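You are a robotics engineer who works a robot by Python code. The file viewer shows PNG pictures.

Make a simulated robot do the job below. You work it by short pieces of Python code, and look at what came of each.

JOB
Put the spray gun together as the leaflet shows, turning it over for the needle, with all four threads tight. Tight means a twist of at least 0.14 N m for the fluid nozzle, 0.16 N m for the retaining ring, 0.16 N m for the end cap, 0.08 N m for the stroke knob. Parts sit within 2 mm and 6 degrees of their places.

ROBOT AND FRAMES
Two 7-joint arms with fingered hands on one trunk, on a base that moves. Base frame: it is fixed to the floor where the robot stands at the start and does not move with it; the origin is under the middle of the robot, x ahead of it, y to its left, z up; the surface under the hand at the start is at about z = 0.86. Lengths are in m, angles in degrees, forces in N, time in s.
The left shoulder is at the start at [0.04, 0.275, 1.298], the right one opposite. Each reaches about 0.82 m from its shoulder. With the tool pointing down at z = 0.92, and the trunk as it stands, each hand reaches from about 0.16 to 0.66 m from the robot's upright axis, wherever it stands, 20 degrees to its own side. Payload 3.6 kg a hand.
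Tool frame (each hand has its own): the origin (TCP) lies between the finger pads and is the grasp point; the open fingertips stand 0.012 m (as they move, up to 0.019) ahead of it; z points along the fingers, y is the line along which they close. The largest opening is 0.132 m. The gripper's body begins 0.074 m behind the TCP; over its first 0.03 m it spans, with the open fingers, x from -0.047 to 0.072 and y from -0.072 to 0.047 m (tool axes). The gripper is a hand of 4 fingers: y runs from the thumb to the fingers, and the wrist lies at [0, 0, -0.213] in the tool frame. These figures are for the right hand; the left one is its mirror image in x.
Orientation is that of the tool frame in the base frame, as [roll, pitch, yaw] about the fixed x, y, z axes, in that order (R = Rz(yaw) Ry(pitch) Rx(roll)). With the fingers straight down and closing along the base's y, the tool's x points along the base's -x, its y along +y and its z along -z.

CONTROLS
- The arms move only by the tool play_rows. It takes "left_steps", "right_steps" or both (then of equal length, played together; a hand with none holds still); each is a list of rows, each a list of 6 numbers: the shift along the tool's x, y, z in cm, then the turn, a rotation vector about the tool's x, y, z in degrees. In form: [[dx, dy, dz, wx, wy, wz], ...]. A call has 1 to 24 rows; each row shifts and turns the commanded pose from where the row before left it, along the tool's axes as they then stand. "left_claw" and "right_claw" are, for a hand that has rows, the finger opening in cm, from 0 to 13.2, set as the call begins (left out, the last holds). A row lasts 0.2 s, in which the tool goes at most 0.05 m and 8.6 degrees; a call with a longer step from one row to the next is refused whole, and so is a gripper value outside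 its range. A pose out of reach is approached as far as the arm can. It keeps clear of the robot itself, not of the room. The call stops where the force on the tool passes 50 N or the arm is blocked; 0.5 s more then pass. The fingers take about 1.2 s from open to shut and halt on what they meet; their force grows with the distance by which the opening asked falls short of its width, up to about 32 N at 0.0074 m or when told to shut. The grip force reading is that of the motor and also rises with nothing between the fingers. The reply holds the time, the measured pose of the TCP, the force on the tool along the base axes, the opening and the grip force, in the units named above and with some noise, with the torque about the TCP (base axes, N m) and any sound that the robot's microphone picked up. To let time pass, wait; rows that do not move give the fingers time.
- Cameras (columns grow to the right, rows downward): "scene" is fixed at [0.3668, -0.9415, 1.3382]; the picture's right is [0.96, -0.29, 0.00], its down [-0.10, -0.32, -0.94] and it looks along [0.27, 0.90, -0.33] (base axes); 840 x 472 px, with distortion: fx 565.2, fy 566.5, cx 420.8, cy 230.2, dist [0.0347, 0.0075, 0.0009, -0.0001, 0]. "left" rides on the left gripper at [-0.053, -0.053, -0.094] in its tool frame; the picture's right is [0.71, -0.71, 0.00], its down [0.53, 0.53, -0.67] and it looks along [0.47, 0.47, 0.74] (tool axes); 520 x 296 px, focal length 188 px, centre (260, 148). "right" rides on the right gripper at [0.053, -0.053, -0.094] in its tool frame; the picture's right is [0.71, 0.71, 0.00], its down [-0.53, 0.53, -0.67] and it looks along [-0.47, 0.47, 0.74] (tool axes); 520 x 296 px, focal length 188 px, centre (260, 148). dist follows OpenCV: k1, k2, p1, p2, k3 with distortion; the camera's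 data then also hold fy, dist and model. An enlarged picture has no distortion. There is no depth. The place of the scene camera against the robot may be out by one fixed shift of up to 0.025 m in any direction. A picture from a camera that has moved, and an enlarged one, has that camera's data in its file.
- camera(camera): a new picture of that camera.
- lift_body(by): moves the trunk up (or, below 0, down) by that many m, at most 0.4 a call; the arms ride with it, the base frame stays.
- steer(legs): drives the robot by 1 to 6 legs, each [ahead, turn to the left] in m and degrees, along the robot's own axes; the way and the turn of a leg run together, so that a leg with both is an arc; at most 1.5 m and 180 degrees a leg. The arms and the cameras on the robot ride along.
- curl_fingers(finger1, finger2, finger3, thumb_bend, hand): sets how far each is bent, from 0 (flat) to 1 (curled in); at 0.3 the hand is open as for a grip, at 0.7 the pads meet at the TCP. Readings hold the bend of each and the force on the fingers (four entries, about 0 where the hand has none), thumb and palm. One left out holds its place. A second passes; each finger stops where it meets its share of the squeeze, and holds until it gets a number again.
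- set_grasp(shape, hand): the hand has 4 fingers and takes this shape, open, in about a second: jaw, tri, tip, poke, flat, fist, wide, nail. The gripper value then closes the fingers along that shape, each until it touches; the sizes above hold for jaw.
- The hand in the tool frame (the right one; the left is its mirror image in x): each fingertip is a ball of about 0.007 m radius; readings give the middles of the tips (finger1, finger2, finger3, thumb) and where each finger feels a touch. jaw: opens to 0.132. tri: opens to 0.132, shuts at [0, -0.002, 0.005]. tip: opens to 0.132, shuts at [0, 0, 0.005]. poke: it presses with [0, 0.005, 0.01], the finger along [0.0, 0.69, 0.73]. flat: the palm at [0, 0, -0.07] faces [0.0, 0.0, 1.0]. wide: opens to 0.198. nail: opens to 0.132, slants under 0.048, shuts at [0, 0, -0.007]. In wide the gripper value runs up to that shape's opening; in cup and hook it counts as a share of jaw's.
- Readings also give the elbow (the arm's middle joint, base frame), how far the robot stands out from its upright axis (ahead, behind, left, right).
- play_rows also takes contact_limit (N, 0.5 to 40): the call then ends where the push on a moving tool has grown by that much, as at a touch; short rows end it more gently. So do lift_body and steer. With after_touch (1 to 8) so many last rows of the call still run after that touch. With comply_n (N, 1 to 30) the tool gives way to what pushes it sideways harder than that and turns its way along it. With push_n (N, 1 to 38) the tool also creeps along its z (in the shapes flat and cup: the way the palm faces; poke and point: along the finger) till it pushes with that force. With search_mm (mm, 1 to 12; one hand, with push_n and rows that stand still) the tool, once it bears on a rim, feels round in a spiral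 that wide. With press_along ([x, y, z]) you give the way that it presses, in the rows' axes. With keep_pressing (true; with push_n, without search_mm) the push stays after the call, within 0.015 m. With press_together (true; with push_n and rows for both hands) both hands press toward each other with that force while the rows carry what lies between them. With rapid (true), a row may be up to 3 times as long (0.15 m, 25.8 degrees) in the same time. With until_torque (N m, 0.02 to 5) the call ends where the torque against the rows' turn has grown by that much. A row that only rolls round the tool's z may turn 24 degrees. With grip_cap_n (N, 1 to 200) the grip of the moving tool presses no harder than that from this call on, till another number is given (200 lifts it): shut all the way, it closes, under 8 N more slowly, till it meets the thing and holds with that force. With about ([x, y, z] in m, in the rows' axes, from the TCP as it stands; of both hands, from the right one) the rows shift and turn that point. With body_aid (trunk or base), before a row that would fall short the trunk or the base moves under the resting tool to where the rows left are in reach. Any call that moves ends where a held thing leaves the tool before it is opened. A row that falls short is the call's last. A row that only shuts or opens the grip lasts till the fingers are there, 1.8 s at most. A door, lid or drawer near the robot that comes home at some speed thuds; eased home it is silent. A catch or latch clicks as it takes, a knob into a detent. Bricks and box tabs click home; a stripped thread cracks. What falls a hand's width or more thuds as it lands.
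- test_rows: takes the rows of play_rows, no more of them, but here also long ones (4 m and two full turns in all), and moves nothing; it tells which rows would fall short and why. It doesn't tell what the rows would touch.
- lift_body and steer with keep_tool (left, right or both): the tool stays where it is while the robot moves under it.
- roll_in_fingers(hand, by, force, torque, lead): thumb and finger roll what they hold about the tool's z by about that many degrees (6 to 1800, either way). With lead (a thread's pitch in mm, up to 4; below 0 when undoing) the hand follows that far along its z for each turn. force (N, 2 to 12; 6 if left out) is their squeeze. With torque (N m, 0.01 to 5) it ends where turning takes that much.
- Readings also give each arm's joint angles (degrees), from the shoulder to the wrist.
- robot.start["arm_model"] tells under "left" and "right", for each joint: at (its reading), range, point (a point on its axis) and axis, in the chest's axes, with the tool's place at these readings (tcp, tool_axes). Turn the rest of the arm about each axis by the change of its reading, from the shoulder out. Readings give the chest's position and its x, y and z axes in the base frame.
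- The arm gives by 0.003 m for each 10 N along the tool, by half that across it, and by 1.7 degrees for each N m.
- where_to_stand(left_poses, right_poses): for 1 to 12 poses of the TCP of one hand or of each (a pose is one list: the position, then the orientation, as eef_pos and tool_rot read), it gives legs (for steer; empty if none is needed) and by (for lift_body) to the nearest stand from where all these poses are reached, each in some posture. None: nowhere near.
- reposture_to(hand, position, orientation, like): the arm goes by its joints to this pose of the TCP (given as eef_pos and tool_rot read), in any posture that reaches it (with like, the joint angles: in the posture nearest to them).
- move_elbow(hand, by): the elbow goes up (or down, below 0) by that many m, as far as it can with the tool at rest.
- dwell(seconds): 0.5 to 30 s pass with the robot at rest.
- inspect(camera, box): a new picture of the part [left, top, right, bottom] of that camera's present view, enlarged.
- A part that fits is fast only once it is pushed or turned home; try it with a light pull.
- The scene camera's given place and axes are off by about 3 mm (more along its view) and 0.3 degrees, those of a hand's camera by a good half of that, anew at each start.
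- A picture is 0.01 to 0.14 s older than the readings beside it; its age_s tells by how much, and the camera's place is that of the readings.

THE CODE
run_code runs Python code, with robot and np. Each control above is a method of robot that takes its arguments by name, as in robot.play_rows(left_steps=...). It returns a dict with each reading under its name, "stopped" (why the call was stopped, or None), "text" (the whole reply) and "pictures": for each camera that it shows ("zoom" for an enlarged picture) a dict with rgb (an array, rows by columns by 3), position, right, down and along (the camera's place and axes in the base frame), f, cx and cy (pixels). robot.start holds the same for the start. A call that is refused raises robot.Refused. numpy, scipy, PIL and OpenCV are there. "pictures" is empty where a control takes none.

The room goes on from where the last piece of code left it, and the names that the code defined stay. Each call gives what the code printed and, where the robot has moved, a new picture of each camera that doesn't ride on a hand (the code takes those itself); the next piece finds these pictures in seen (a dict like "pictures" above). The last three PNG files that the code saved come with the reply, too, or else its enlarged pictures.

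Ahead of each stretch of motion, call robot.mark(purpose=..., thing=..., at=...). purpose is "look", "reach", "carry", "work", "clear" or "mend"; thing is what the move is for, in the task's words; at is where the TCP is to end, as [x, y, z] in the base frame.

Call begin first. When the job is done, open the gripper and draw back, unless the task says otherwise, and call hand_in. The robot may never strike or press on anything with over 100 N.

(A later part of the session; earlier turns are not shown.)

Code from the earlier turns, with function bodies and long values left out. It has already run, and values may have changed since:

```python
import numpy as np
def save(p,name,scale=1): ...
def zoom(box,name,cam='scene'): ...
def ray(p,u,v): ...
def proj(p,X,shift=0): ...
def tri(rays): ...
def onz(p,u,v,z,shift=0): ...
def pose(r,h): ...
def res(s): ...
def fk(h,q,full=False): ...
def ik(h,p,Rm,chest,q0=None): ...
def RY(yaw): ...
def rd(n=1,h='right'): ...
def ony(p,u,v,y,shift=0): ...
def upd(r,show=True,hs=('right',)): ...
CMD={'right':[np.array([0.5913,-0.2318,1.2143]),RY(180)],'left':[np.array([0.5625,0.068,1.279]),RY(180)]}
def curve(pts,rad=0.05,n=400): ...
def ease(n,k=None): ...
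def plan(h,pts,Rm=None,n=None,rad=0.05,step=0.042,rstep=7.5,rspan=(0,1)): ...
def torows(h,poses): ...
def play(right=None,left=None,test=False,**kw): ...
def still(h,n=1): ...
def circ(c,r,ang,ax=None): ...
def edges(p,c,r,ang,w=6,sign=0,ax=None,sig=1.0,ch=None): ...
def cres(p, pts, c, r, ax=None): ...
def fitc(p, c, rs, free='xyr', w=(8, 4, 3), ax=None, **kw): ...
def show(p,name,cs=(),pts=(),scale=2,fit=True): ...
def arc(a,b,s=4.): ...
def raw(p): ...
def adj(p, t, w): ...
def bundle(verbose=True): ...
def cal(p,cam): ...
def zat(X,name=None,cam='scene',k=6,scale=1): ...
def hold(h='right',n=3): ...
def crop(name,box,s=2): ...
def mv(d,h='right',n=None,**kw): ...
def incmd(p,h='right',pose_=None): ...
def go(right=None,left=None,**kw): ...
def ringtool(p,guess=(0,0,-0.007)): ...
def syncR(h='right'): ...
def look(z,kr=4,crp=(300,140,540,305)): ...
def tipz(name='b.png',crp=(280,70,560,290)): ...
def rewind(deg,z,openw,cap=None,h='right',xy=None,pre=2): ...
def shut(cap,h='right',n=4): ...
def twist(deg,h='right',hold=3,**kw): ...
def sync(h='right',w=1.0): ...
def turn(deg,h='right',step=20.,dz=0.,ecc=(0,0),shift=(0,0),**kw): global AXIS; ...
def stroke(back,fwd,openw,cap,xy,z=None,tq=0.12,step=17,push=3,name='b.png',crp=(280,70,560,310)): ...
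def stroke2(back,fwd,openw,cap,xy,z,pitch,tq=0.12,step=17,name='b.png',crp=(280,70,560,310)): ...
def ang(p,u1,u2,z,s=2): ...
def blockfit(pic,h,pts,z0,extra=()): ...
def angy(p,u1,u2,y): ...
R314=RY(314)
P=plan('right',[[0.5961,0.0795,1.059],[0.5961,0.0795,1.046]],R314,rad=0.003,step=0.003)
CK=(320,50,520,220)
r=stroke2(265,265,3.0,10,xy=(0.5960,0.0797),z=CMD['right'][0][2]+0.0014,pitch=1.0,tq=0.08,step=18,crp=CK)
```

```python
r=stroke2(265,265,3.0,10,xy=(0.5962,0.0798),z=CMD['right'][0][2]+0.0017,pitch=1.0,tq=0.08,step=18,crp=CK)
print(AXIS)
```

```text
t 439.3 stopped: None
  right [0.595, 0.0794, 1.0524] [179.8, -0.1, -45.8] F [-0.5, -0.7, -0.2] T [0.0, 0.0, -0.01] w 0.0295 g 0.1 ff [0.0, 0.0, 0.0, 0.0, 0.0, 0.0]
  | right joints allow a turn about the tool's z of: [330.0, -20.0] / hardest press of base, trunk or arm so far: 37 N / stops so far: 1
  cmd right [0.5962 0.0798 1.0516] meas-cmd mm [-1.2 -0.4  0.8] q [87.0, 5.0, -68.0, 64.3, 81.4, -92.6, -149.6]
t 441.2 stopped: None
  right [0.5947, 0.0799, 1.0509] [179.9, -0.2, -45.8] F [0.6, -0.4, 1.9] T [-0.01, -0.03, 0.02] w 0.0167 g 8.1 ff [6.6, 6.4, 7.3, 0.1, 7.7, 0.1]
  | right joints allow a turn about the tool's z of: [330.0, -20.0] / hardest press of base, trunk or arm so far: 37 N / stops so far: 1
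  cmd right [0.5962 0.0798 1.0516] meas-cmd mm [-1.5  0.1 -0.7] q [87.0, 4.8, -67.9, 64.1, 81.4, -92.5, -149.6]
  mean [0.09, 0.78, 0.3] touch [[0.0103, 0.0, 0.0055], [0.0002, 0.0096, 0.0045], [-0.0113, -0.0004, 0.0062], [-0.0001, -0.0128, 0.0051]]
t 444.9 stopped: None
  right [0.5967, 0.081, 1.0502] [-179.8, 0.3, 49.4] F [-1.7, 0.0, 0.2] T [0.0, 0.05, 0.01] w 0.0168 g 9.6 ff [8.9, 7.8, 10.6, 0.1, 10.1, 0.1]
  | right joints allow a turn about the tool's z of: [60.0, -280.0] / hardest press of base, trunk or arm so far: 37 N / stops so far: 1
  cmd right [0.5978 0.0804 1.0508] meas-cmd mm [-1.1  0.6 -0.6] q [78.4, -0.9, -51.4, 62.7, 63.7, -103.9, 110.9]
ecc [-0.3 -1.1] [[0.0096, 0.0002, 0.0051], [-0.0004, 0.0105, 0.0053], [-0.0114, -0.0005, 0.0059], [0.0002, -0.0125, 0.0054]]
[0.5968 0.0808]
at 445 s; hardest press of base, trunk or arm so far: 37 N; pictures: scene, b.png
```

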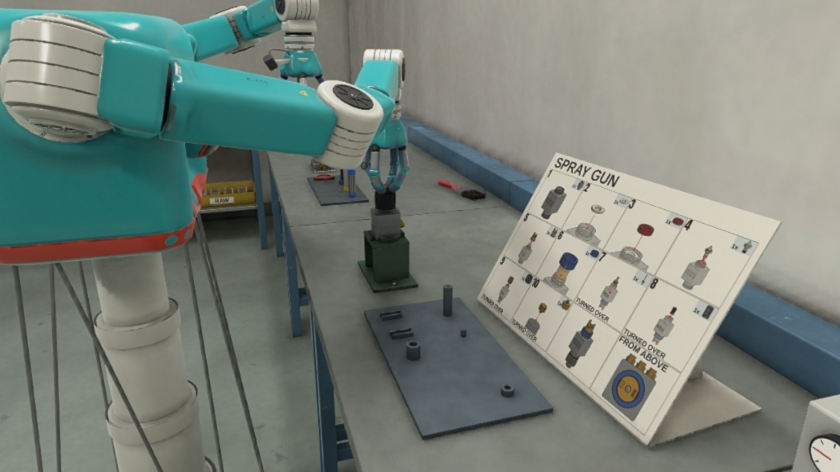

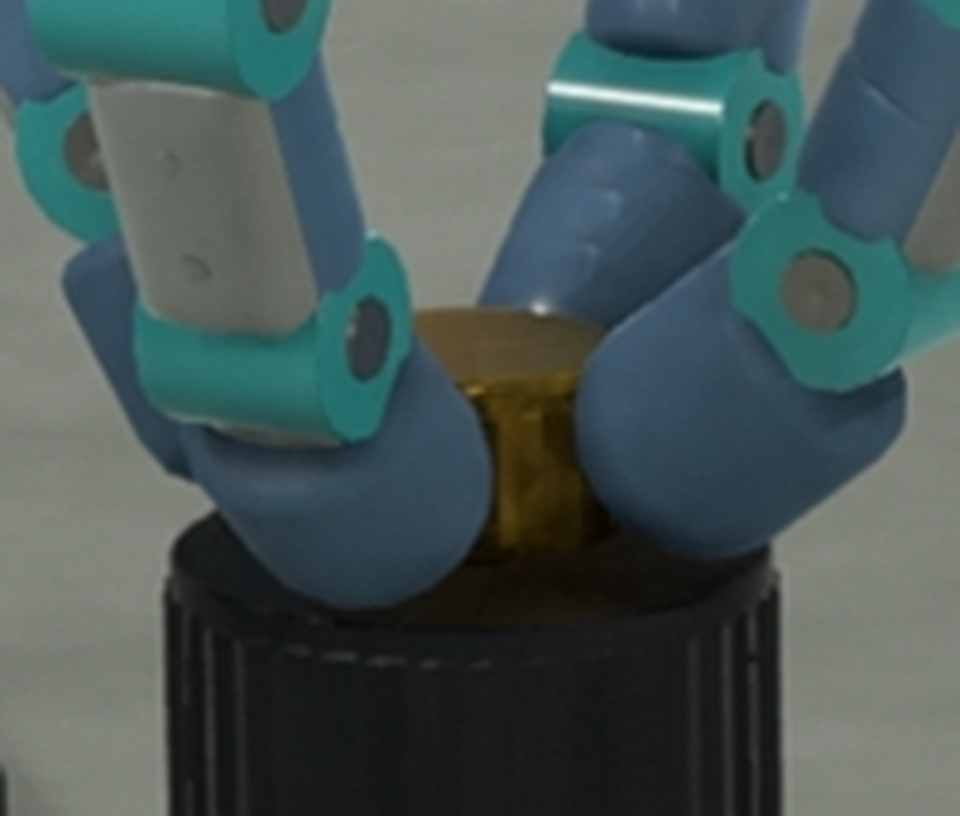

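```python
r=stroke2(265,265,3.0,10,xy=(0.5962,0.0798),z=CMD['right'][0][2]-0.0003,pitch=1.0,tq=0.07,step=17,crp=CK)
print(AXIS)
```

```text
t 449.2 stopped: None
  right [0.5954, 0.0796, 1.0503] [179.8, 0.3, -45.5] F [0.0, 1.0, -0.4] T [0.03, -0.04, 0.0] w 0.0313 g 0.0 ff [0.1, 0.0, 0.0, 0.1, 0.1, 0.0]
  | right joints allow a turn about the tool's z of: [330.0, -20.0] / hardest press of base, trunk or arm so far: 37 N / stops so far: 1
  cmd right [0.5962 0.0798 1.0505] meas-cmd mm [-0.8 -0.2 -0.2] q [86.7, 5.0, -67.5, 64.2, 81.2, -92.6, -150.2]
t 450.7 stopped: None
  right [0.5951, 0.08, 1.0503] [179.9, 0.2, -45.8] F [0.4, 0.4, -0.4] T [0.01, -0.01, 0.0] w 0.0183 g 8.0 ff [6.8, 5.4, 7.4, 0.1, 7.1, 0.1]
  | right joints allow a turn about the tool's z of: [330.0, -20.0] / hardest press of base, trunk or arm so far: 37 N / stops so far: 1
  cmd right [0.5962 0.0798 1.0505] meas-cmd mm [-1.1  0.2 -0.2] q [86.8, 4.8, -67.5, 64.0, 81.3, -92.7, -149.9]
  mean [0.08, -0.08, 0.27] touch [[0.01, 0.0002, 0.0052], [-0.0014, 0.01, 0.0051], [-0.0113, -0.0012, 0.005], [-0.0005, -0.0119, 0.0049]]
t 455.3 stopped: None
  right [0.5965, 0.0804, 1.0496] [-179.9, 0.3, 49.4] F [-0.9, -1.2, 0.1] T [0.0, -0.02, 0.0] w 0.0188 g 9.6 ff [8.8, 7.5, 10.6, 0.0, 9.4, 0.0]
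  | right joints allow a turn about the tool's z of: [60.0, -280.0] / hardest press of base, trunk or arm so far: 37 N / stops so far: 1
  cmd right [0.5972 0.0805 1.0498] meas-cmd mm [-0.7 -0.1 -0.2] q [77.9, -1.0, -51.8, 62.9, 63.2, -103.5, 111.0]
ecc [-0.5 -0.7] [[0.01, -0.0006, 0.0048], [-0.0005, 0.0096, 0.0036], [-0.0121, -0.001, 0.0047], [-0.0017, -0.0112, 0.0054]]
[0.5964 0.0806]
at 455 s; hardest press of base, trunk or arm so far: 37 N; pictures: scene, b.png
```

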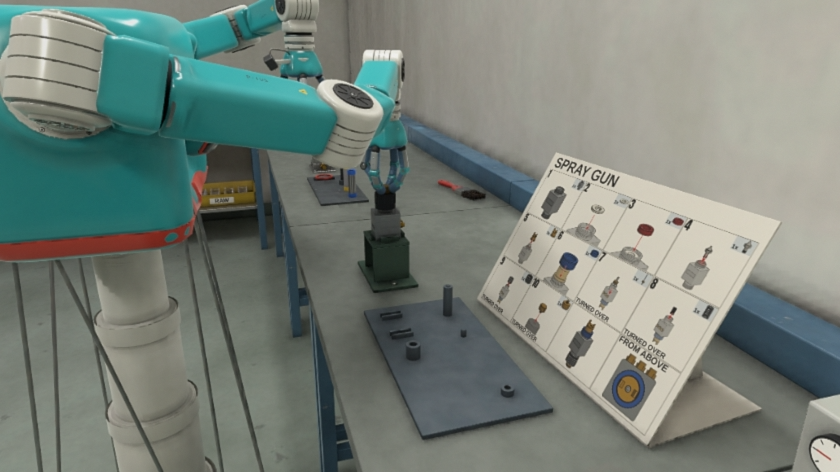

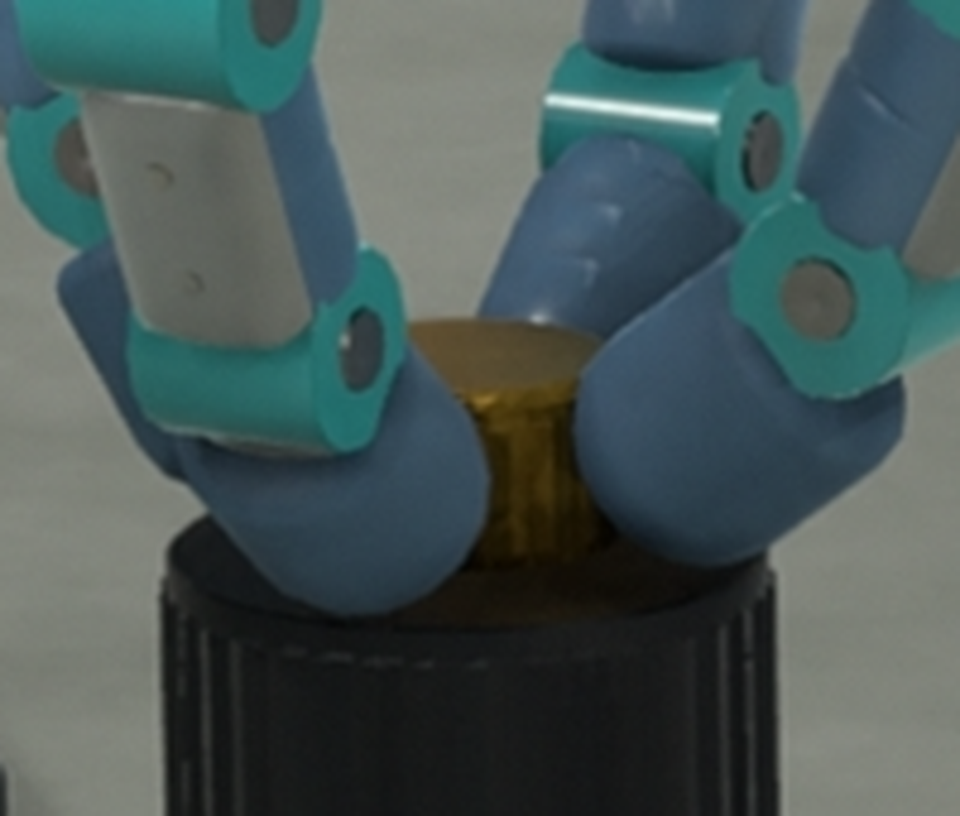

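```python
r=stroke2(265,265,3.0,10,xy=(0.5962,0.0798),z=CMD['right'][0][2]-0.0002,pitch=1.0,tq=0.07,step=15,crp=CK)
print(AXIS)
```

```text
t 460.0 stopped: None
  right [0.5952, 0.0801, 1.0505] [179.7, -0.2, -46.0] F [0.2, -0.7, -0.2] T [0.02, 0.02, -0.01] w 0.0295 g 0.0 ff [0.0, 0.0, 0.0, 0.1, 0.0, 0.0]
  | right joints allow a turn about the tool's z of: [330.0, -20.0] / hardest press of base, trunk or arm so far: 37 N / stops so far: 1
  cmd right [0.5962 0.0798 1.0496] meas-cmd mm [-1.   0.3  0.9] q [86.5, 4.4, -67.1, 63.6, 80.4, -93.1, -149.9]
t 461.3 stopped: None
  right [0.5951, 0.0799, 1.0502] [179.8, -0.2, -46.0] F [0.0, 1.1, -0.2] T [0.02, 0.03, -0.07] w 0.0172 g 7.3 ff [5.3, 6.0, 6.8, 0.0, 8.1, 0.0]
  | right joints allow a turn about the tool's z of: [330.0, -20.0] / hardest press of base, trunk or arm so far: 37 N / stops so far: 1
  cmd right [0.5962 0.0798 1.0496] meas-cmd mm [-1.1  0.1  0.6] q [86.4, 4.5, -67.1, 63.8, 80.4, -93.1, -149.8]
  mean [0.04, 0.45, 0.56] touch [[0.0098, -0.0008, 0.0046], [0.0009, 0.0108, 0.0051], [-0.0123, 0.0013, 0.0054], [-0.0013, -0.0109, 0.0057]]
t 466.3 stopped: None
  right [0.5948, 0.081, 1.0492] [-179.7, 0.4, 49.2] F [-0.3, 0.5, -3.1] T [-0.01, -0.02, -0.01] w 0.0159 g 10.6 ff [7.6, 9.2, 8.7, 0.0, 10.9, 0.1]
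  | right joints allow a turn about the tool's z of: [60.0, -280.0] / hardest press of base, trunk or arm so far: 37 N / stops so far: 1
  cmd right [0.5962 0.0811 1.0489] meas-cmd mm [-1.4 -0.1  0.3] q [78.1, -1.1, -51.6, 62.8, 63.5, -103.8, 111.2]
ecc [-0.9 -0. ] [[0.0097, -0.0005, 0.0052], [0.0004, 0.011, 0.0051], [-0.011, 0.0, 0.0049], [-0.0001, -0.0109, 0.0063]]
[0.5956 0.0805]
at 466 s; hardest press of base, trunk or arm so far: 37 N; pictures: scene, b.png
```

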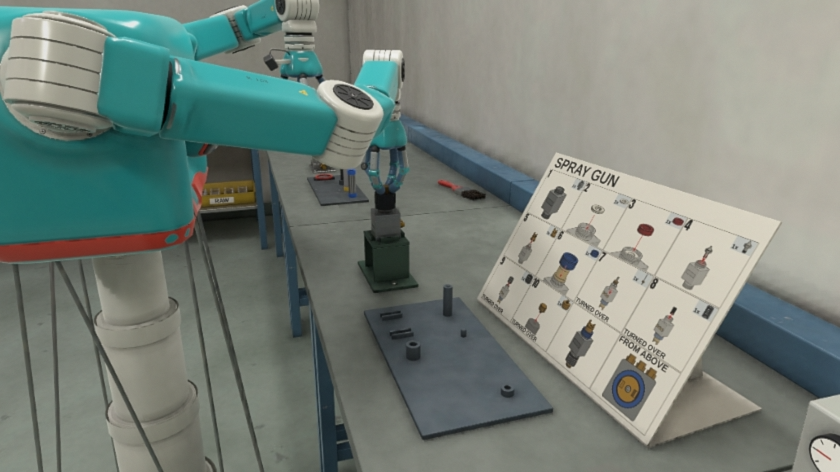

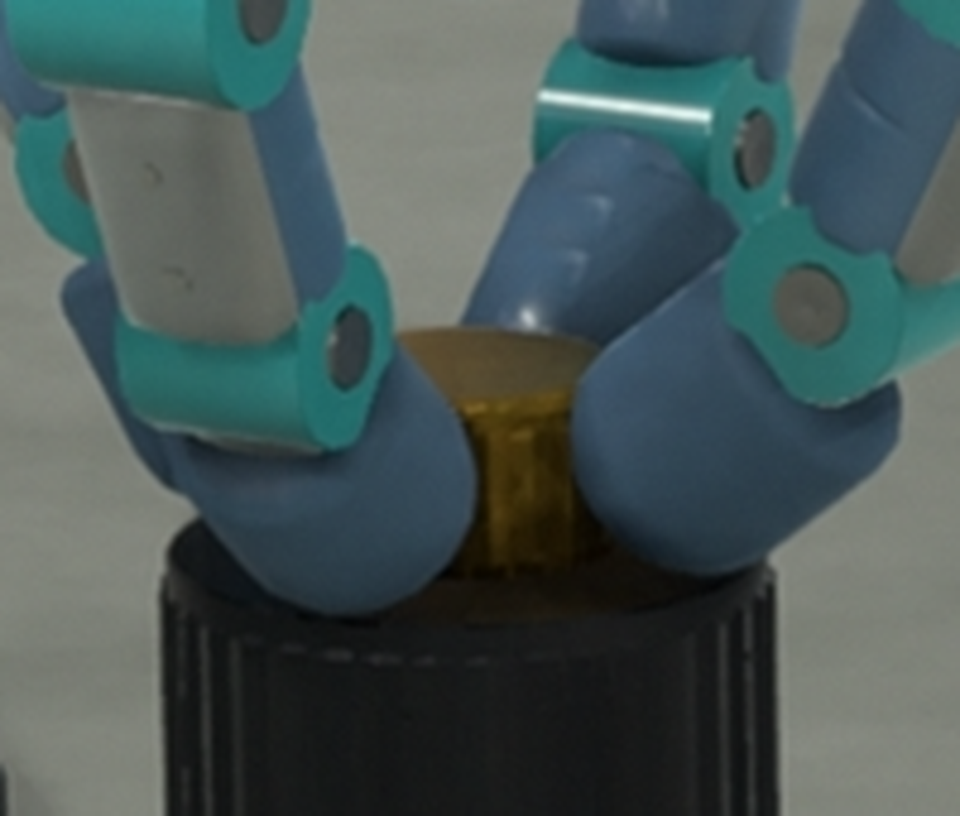

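```python
r=stroke2(265,265,3.0,11,xy=(0.5962,0.0798),z=CMD['right'][0][2]-0.0006,pitch=1.0,tq=0.07,step=15,crp=CK)
print(AXIS)
```

```text
t 471.2 stopped: None
  right [0.594, 0.0812, 1.0509] [179.6, -0.1, -45.9] F [0.1, 0.4, -0.5] T [-0.01, -0.01, 0.02] w 0.0301 g 0.0 ff [0.0, 0.0, 0.0, 0.0, 0.0, 0.0]
  | right joints allow a turn about the tool's z of: [330.0, -20.0] / hardest press of base, trunk or arm so far: 37 N / stops so far: 1
  cmd right [0.5962 0.0798 1.0483] meas-cmd mm [-2.2  1.4  2.6] q [86.9, 4.6, -67.6, 63.8, 81.1, -92.9, -149.7]
t 472.4 stopped: None
  right [0.595, 0.079, 1.0497] [179.6, -0.1, -45.8] F [-2.1, 1.6, -0.3] T [0.03, 0.03, -0.03] w 0.0176 g 8.2 ff [7.5, 7.7, 7.6, 0.1, 7.5, 0.0]
  | right joints allow a turn about the tool's z of: [330.0, -20.0] / hardest press of base, trunk or arm so far: 37 N / stops so far: 1
  cmd right [0.5962 0.0798 1.0483] meas-cmd mm [-1.2 -0.8  1.4] q [86.8, 4.6, -67.6, 63.8, 81.1, -92.8, -149.8]
  mean [-0.22, 0.2, 0.33] touch [[0.0109, 0.0007, 0.0056], [-0.0009, 0.0104, 0.0052], [-0.011, 0.0002, 0.0053], [-0.0004, -0.0117, 0.0048]]
t 474.8 stopped: stopped in row 10 (right hand): the torque grew by the amount asked; the commanded pose is now the measured one
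  right [0.5953, 0.0805, 1.0497] [179.7, -0.3, -163.0] F [-0.3, 0.9, 1.0] T [0.03, -0.01, -0.13] w 0.0183 g 10.1 ff [9.2, 9.5, 9.3, 0.0, 9.8, 0.0]
  | right joints allow a turn about the tool's z of: [210.0, -140.0] / hardest press of base, trunk or arm so far: 37 N / stops so far: 1 / stopped in row 10 (right hand): the torque grew by the amount asked; the commanded pose is now the measured one
  cmd right [0.5953 0.0805 1.0497] meas-cmd mm [0. 0. 0.] q [84.0, 3.2, -62.7, 63.4, 76.2, -95.9, -33.5]
ecc [-0.  -0.5] [[0.0108, 0.0005, 0.0043], [-0.0002, 0.0094, 0.0047], [-0.0106, 0.0005, 0.0048], [0.0, -0.0108, 0.0052]]
[0.5965 0.0801]
at 475 s; hardest press of base, trunk or arm so far: 37 N; pictures: scene, b.png
```

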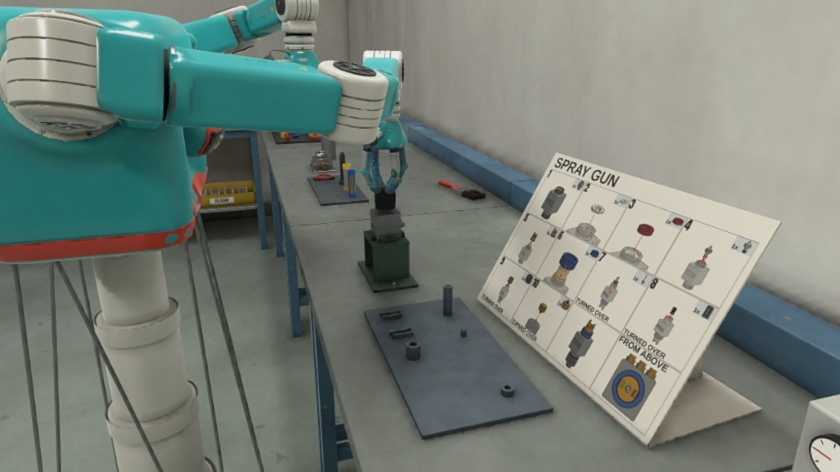

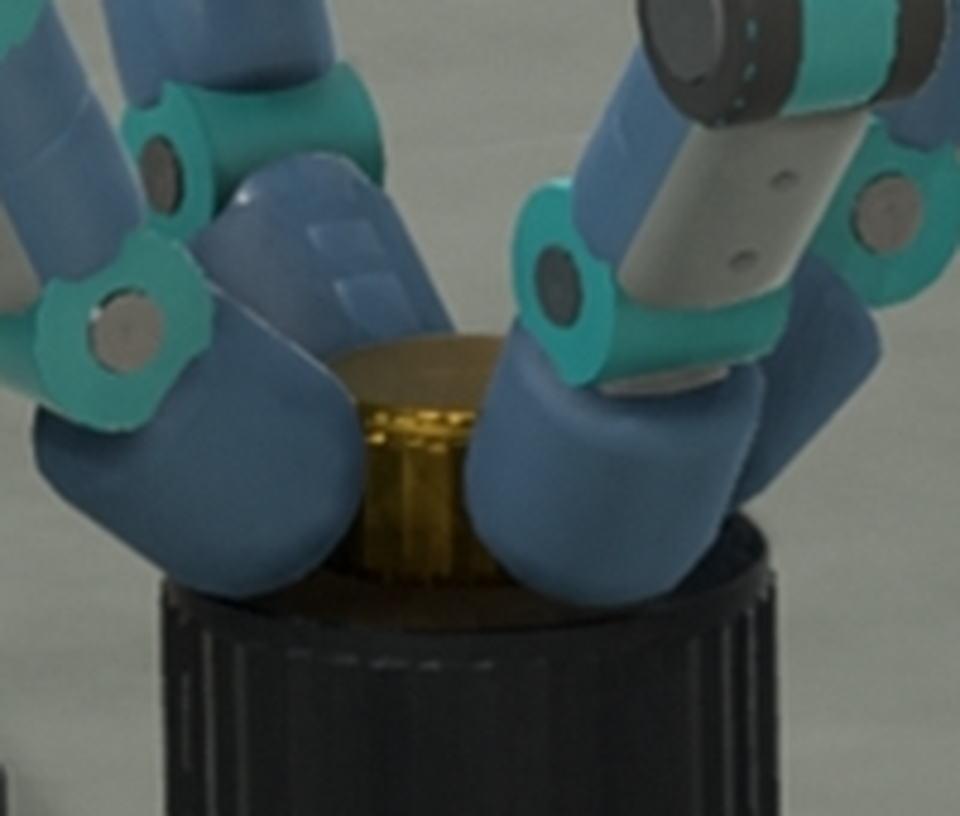

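```python
r=twist(9,hold=4)
pb=tipz('b.png',crp=CK)
```

```text
t 477.2 stopped: None
  right [0.5953, 0.0804, 1.0501] [179.9, -0.3, -171.8] F [0.6, -0.4, 0.3] T [-0.02, 0.01, 0.08] w 0.0168 g 11.4 ff [9.5, 9.8, 10.0, 0.0, 10.8, 0.1]
  | right joints allow a turn about the tool's z of: [200.0, -140.0] / hardest press of base, trunk or arm so far: 37 N / stops so far: 1
  cmd right [0.5963 0.0806 1.0497] meas-cmd mm [-1.  -0.2  0.4] q [83.7, 3.1, -62.1, 63.6, 75.4, -96.4, -24.7]
[('right_mean force', [0.75, -0.49, 0.15]), ('right_touch', [[0.011, 0.0009, 0.0055], [0.0001, 0.0106, 0.0052], [-0.0111, 0.0004, 0.0053], [0.0001, -0.0111, 0.0049]])]
at 477 s; hardest press of base, trunk or arm so far: 37 N; pictures: scene, b.png
```

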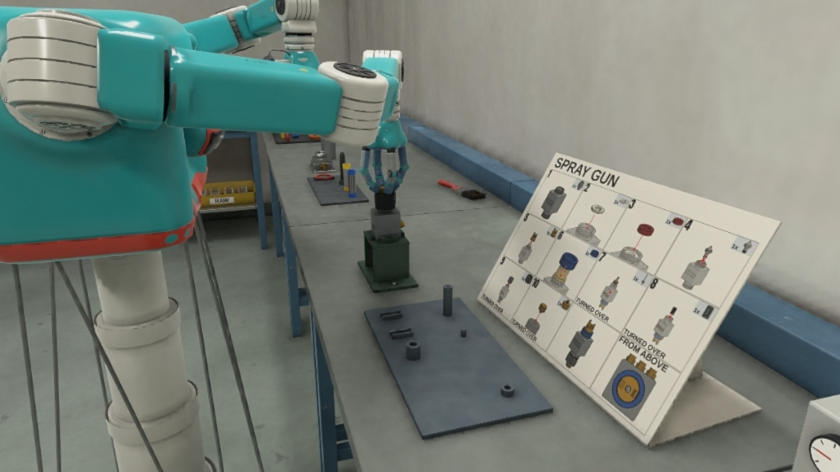

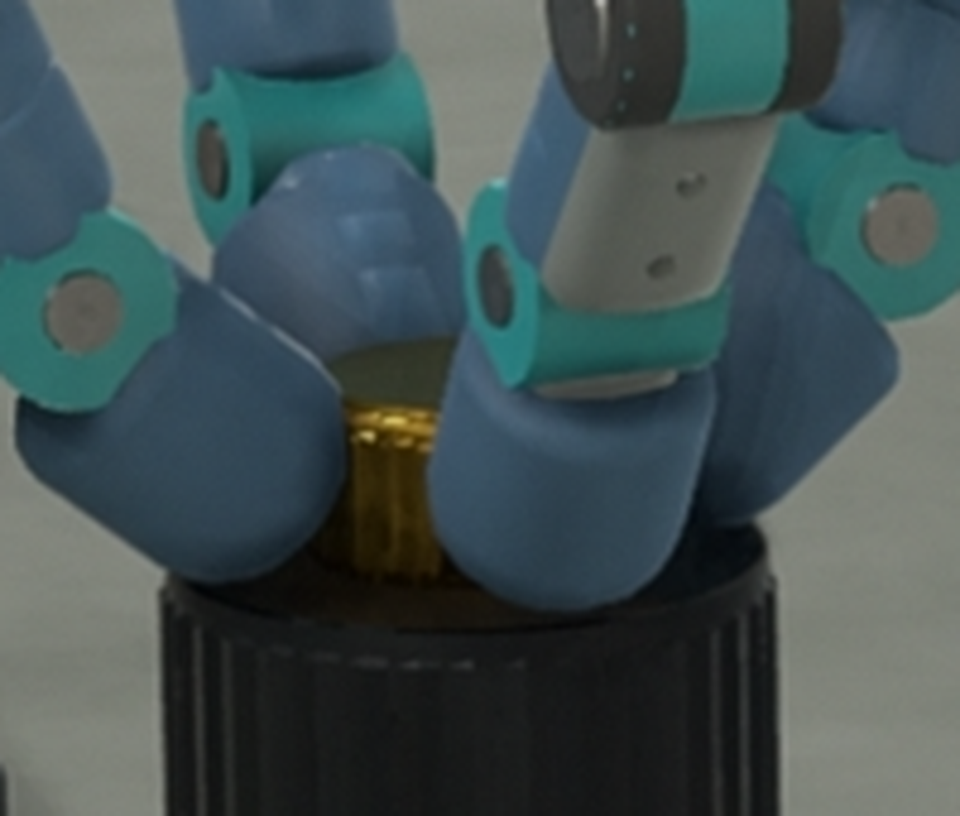

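```python
r=twist(8,hold=4)
pb=tipz('b.png',crp=CK)
```

```text
t 479.7 stopped: None
  right [0.5954, 0.0803, 1.0501] [180.0, -0.4, -179.6] F [1.8, 1.9, -0.5] T [-0.02, -0.01, 0.16] w 0.0168 g 11.0 ff [9.6, 11.1, 10.6, 0.1, 11.2, 0.1]
  | right joints allow a turn about the tool's z of: [190.0, -150.0] / hardest press of base, trunk or arm so far: 37 N / stops so far: 1
  cmd right [0.5963 0.0806 1.0501] meas-cmd mm [-0.9 -0.3  0. ] q [83.3, 2.9, -61.5, 63.6, 74.9, -96.9, -17.2]
[('right_mean force', [1.72, 1.29, -0.01]), ('right_touch', [[0.0115, 0.0006, 0.0052], [-0.0003, 0.0107, 0.0048], [-0.0106, -0.0001, 0.0046], [-0.0003, -0.0104, 0.005]])]
at 480 s; hardest press of base, trunk or arm so far: 37 N; pictures: scene, b.png
```

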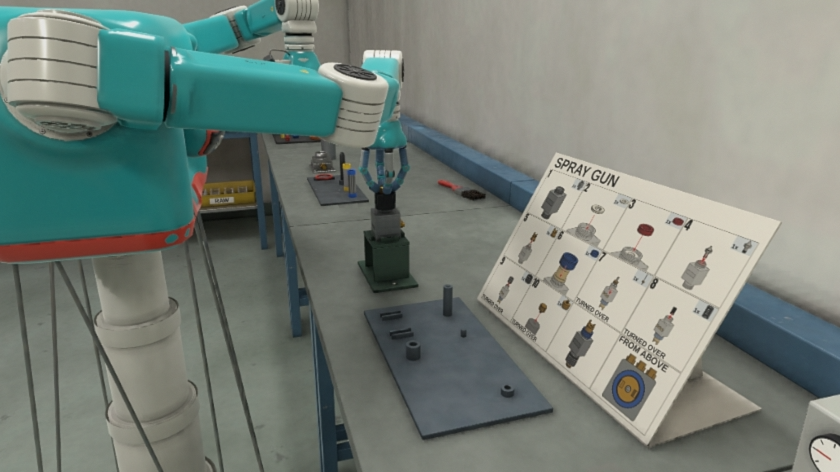

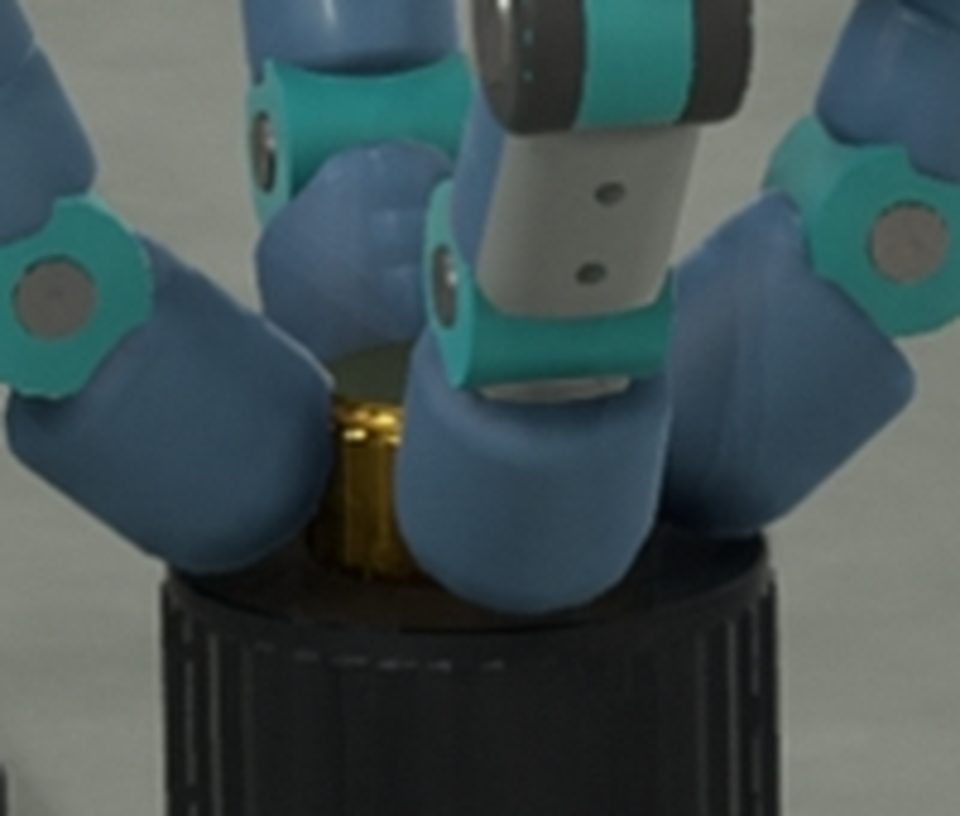

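```python
robot.mark(purpose='clear',thing='spray gun',at=[0.50,-0.20,1.15])
P=still('right',2)+plan('right',[[0.5963,0.0806,1.115],[0.50,-0.20,1.15]],RY(180),rad=0.04)
r=go(right=P,right_claw=7.0,grip_cap_n=200)
pb=zat([0.595,0.082,0.985],'a.png',k=5,scale=1.3)
pb=tipz('b.png',crp=(300,70,540,320))
pc=zat([0.595,0.082,0.90],'c.png',scale=1.3)
```

```text
t 483.9 stopped: None
  right [0.4973, -0.199, 1.15] [179.8, -0.2, -179.7] F [0.0, -0.3, 0.1] T [-0.01, -0.03, 0.01] w 0.0695 g 0.0 ff [0.1, 0.1, 0.1, 0.1, 0.0, 0.0]
  | right joints allow a turn about the tool's z of: [180.0, -160.0] / hardest press of base, trunk or arm so far: 37 N / stops so far: 1
  cmd right [ 0.5  -0.2   1.15] meas-cmd mm [-2.7  1.   0. ] q [76.4, 60.1, -53.8, 126.0, 100.2, -100.2, -7.6]
at 484 s; hardest press of base, trunk or arm so far: 37 N; pictures: scene, a.png, b.png, c.png
```

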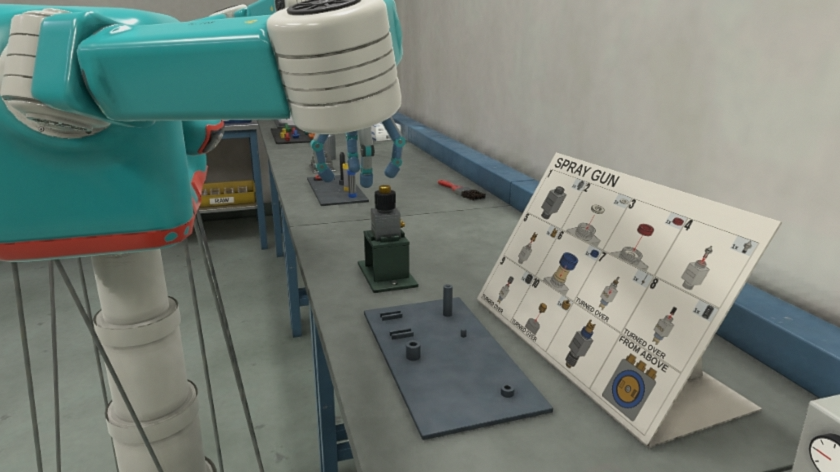

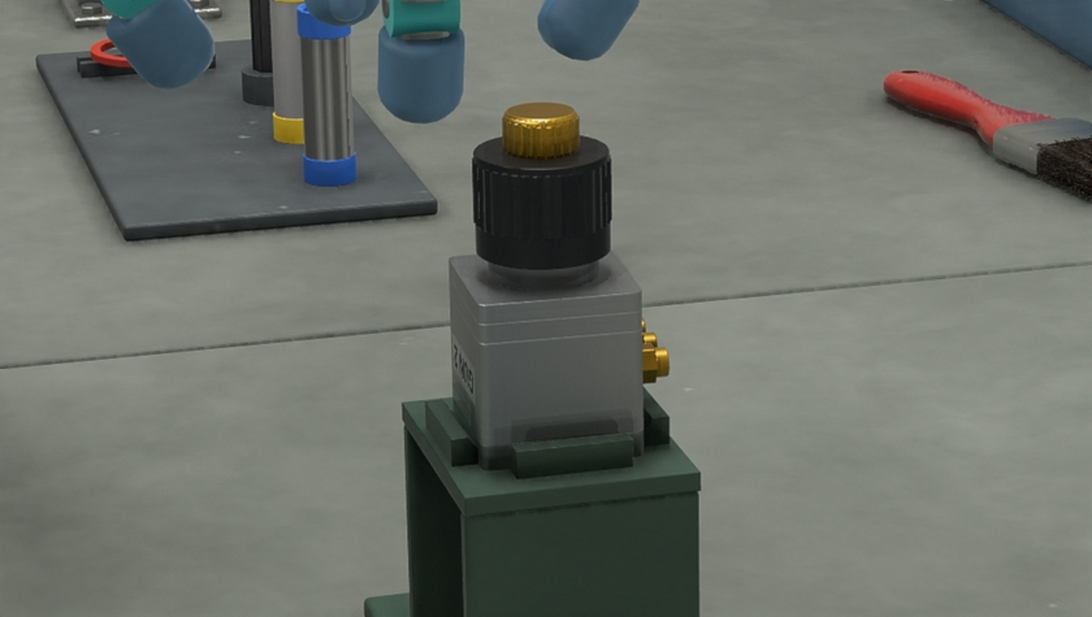

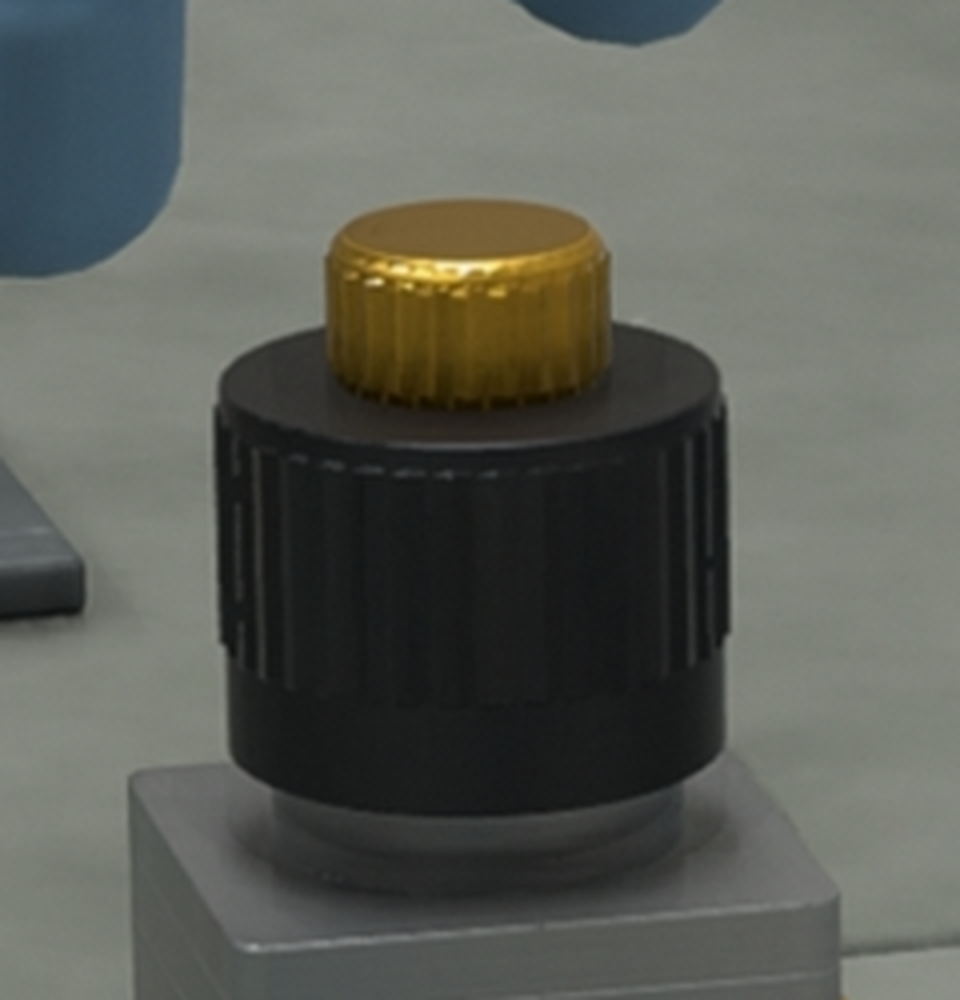

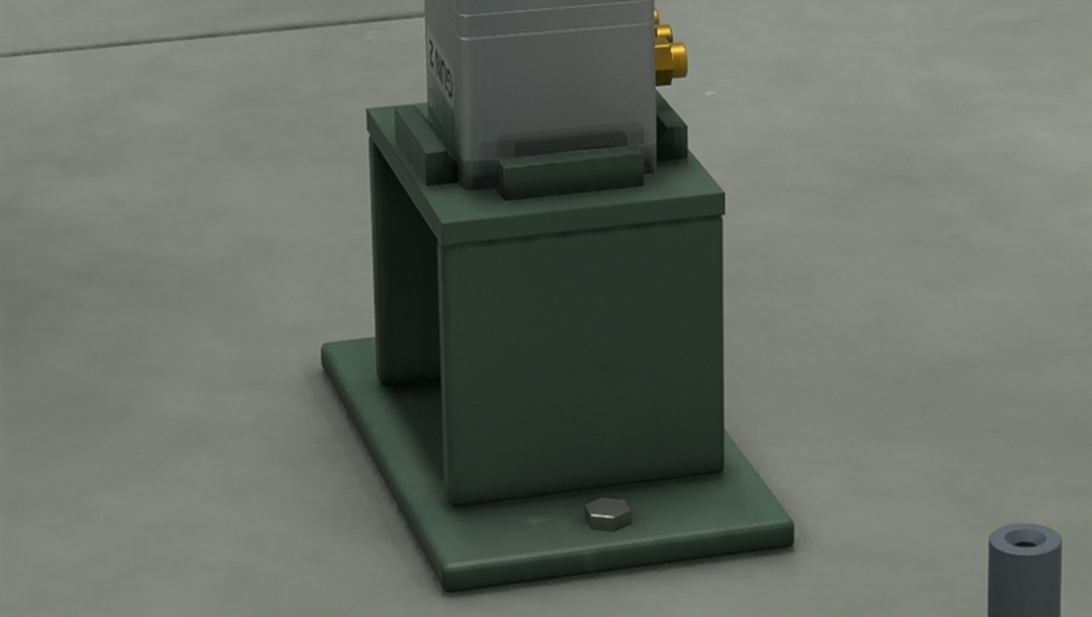

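```python
p=robot.camera(camera='right')['pictures']['right'];save(p,'a.png',2)
pz=zat([0.595,0.082,0.93],'b.png','right',k=5,scale=2)
p=robot.camera(camera='left')['pictures']['left'];save(p,'c.png',2)
```

```text
at 484 s; hardest press of base, trunk or arm so far: 37 N; pictures: a.png, b.png, c.png
```

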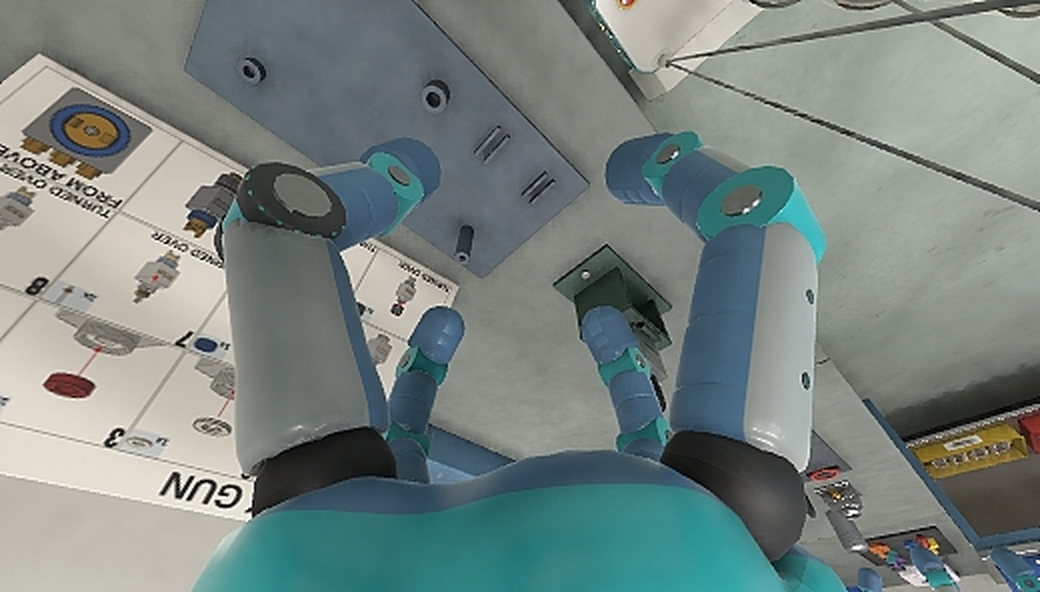

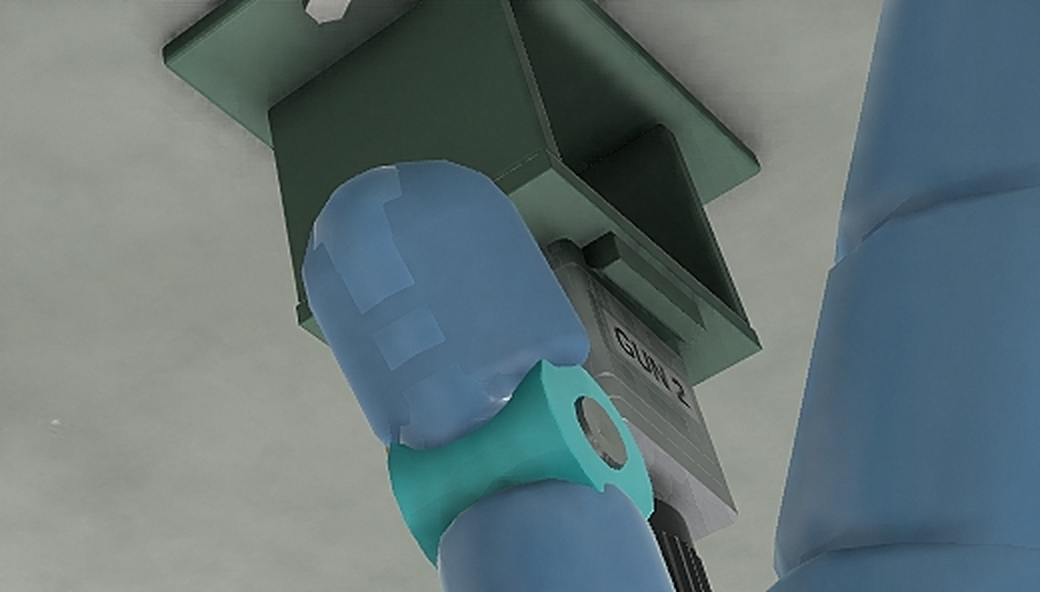

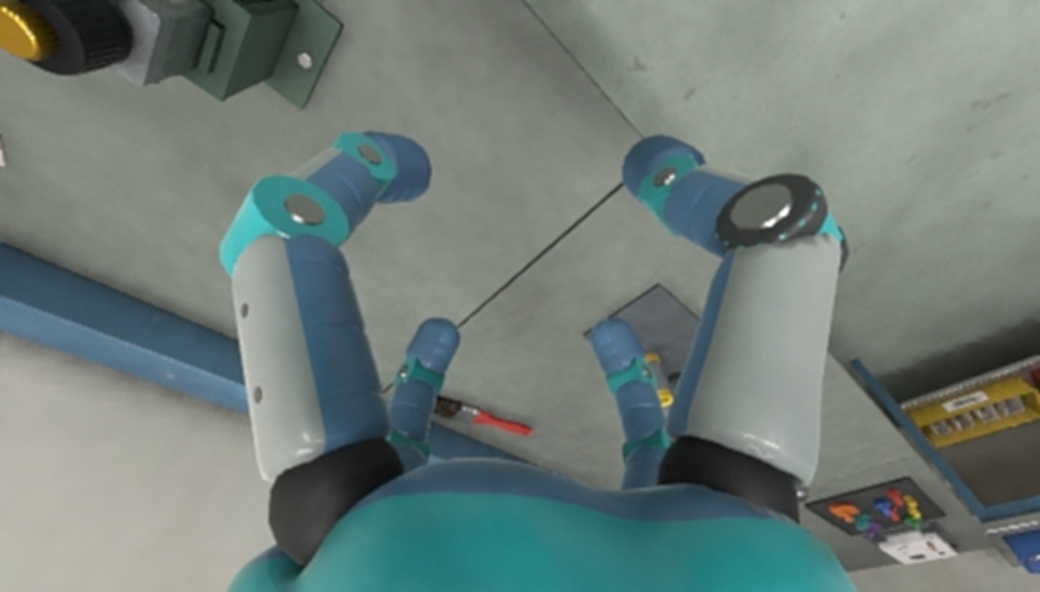

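Request:
hand_in()

```text
Handed in.
```

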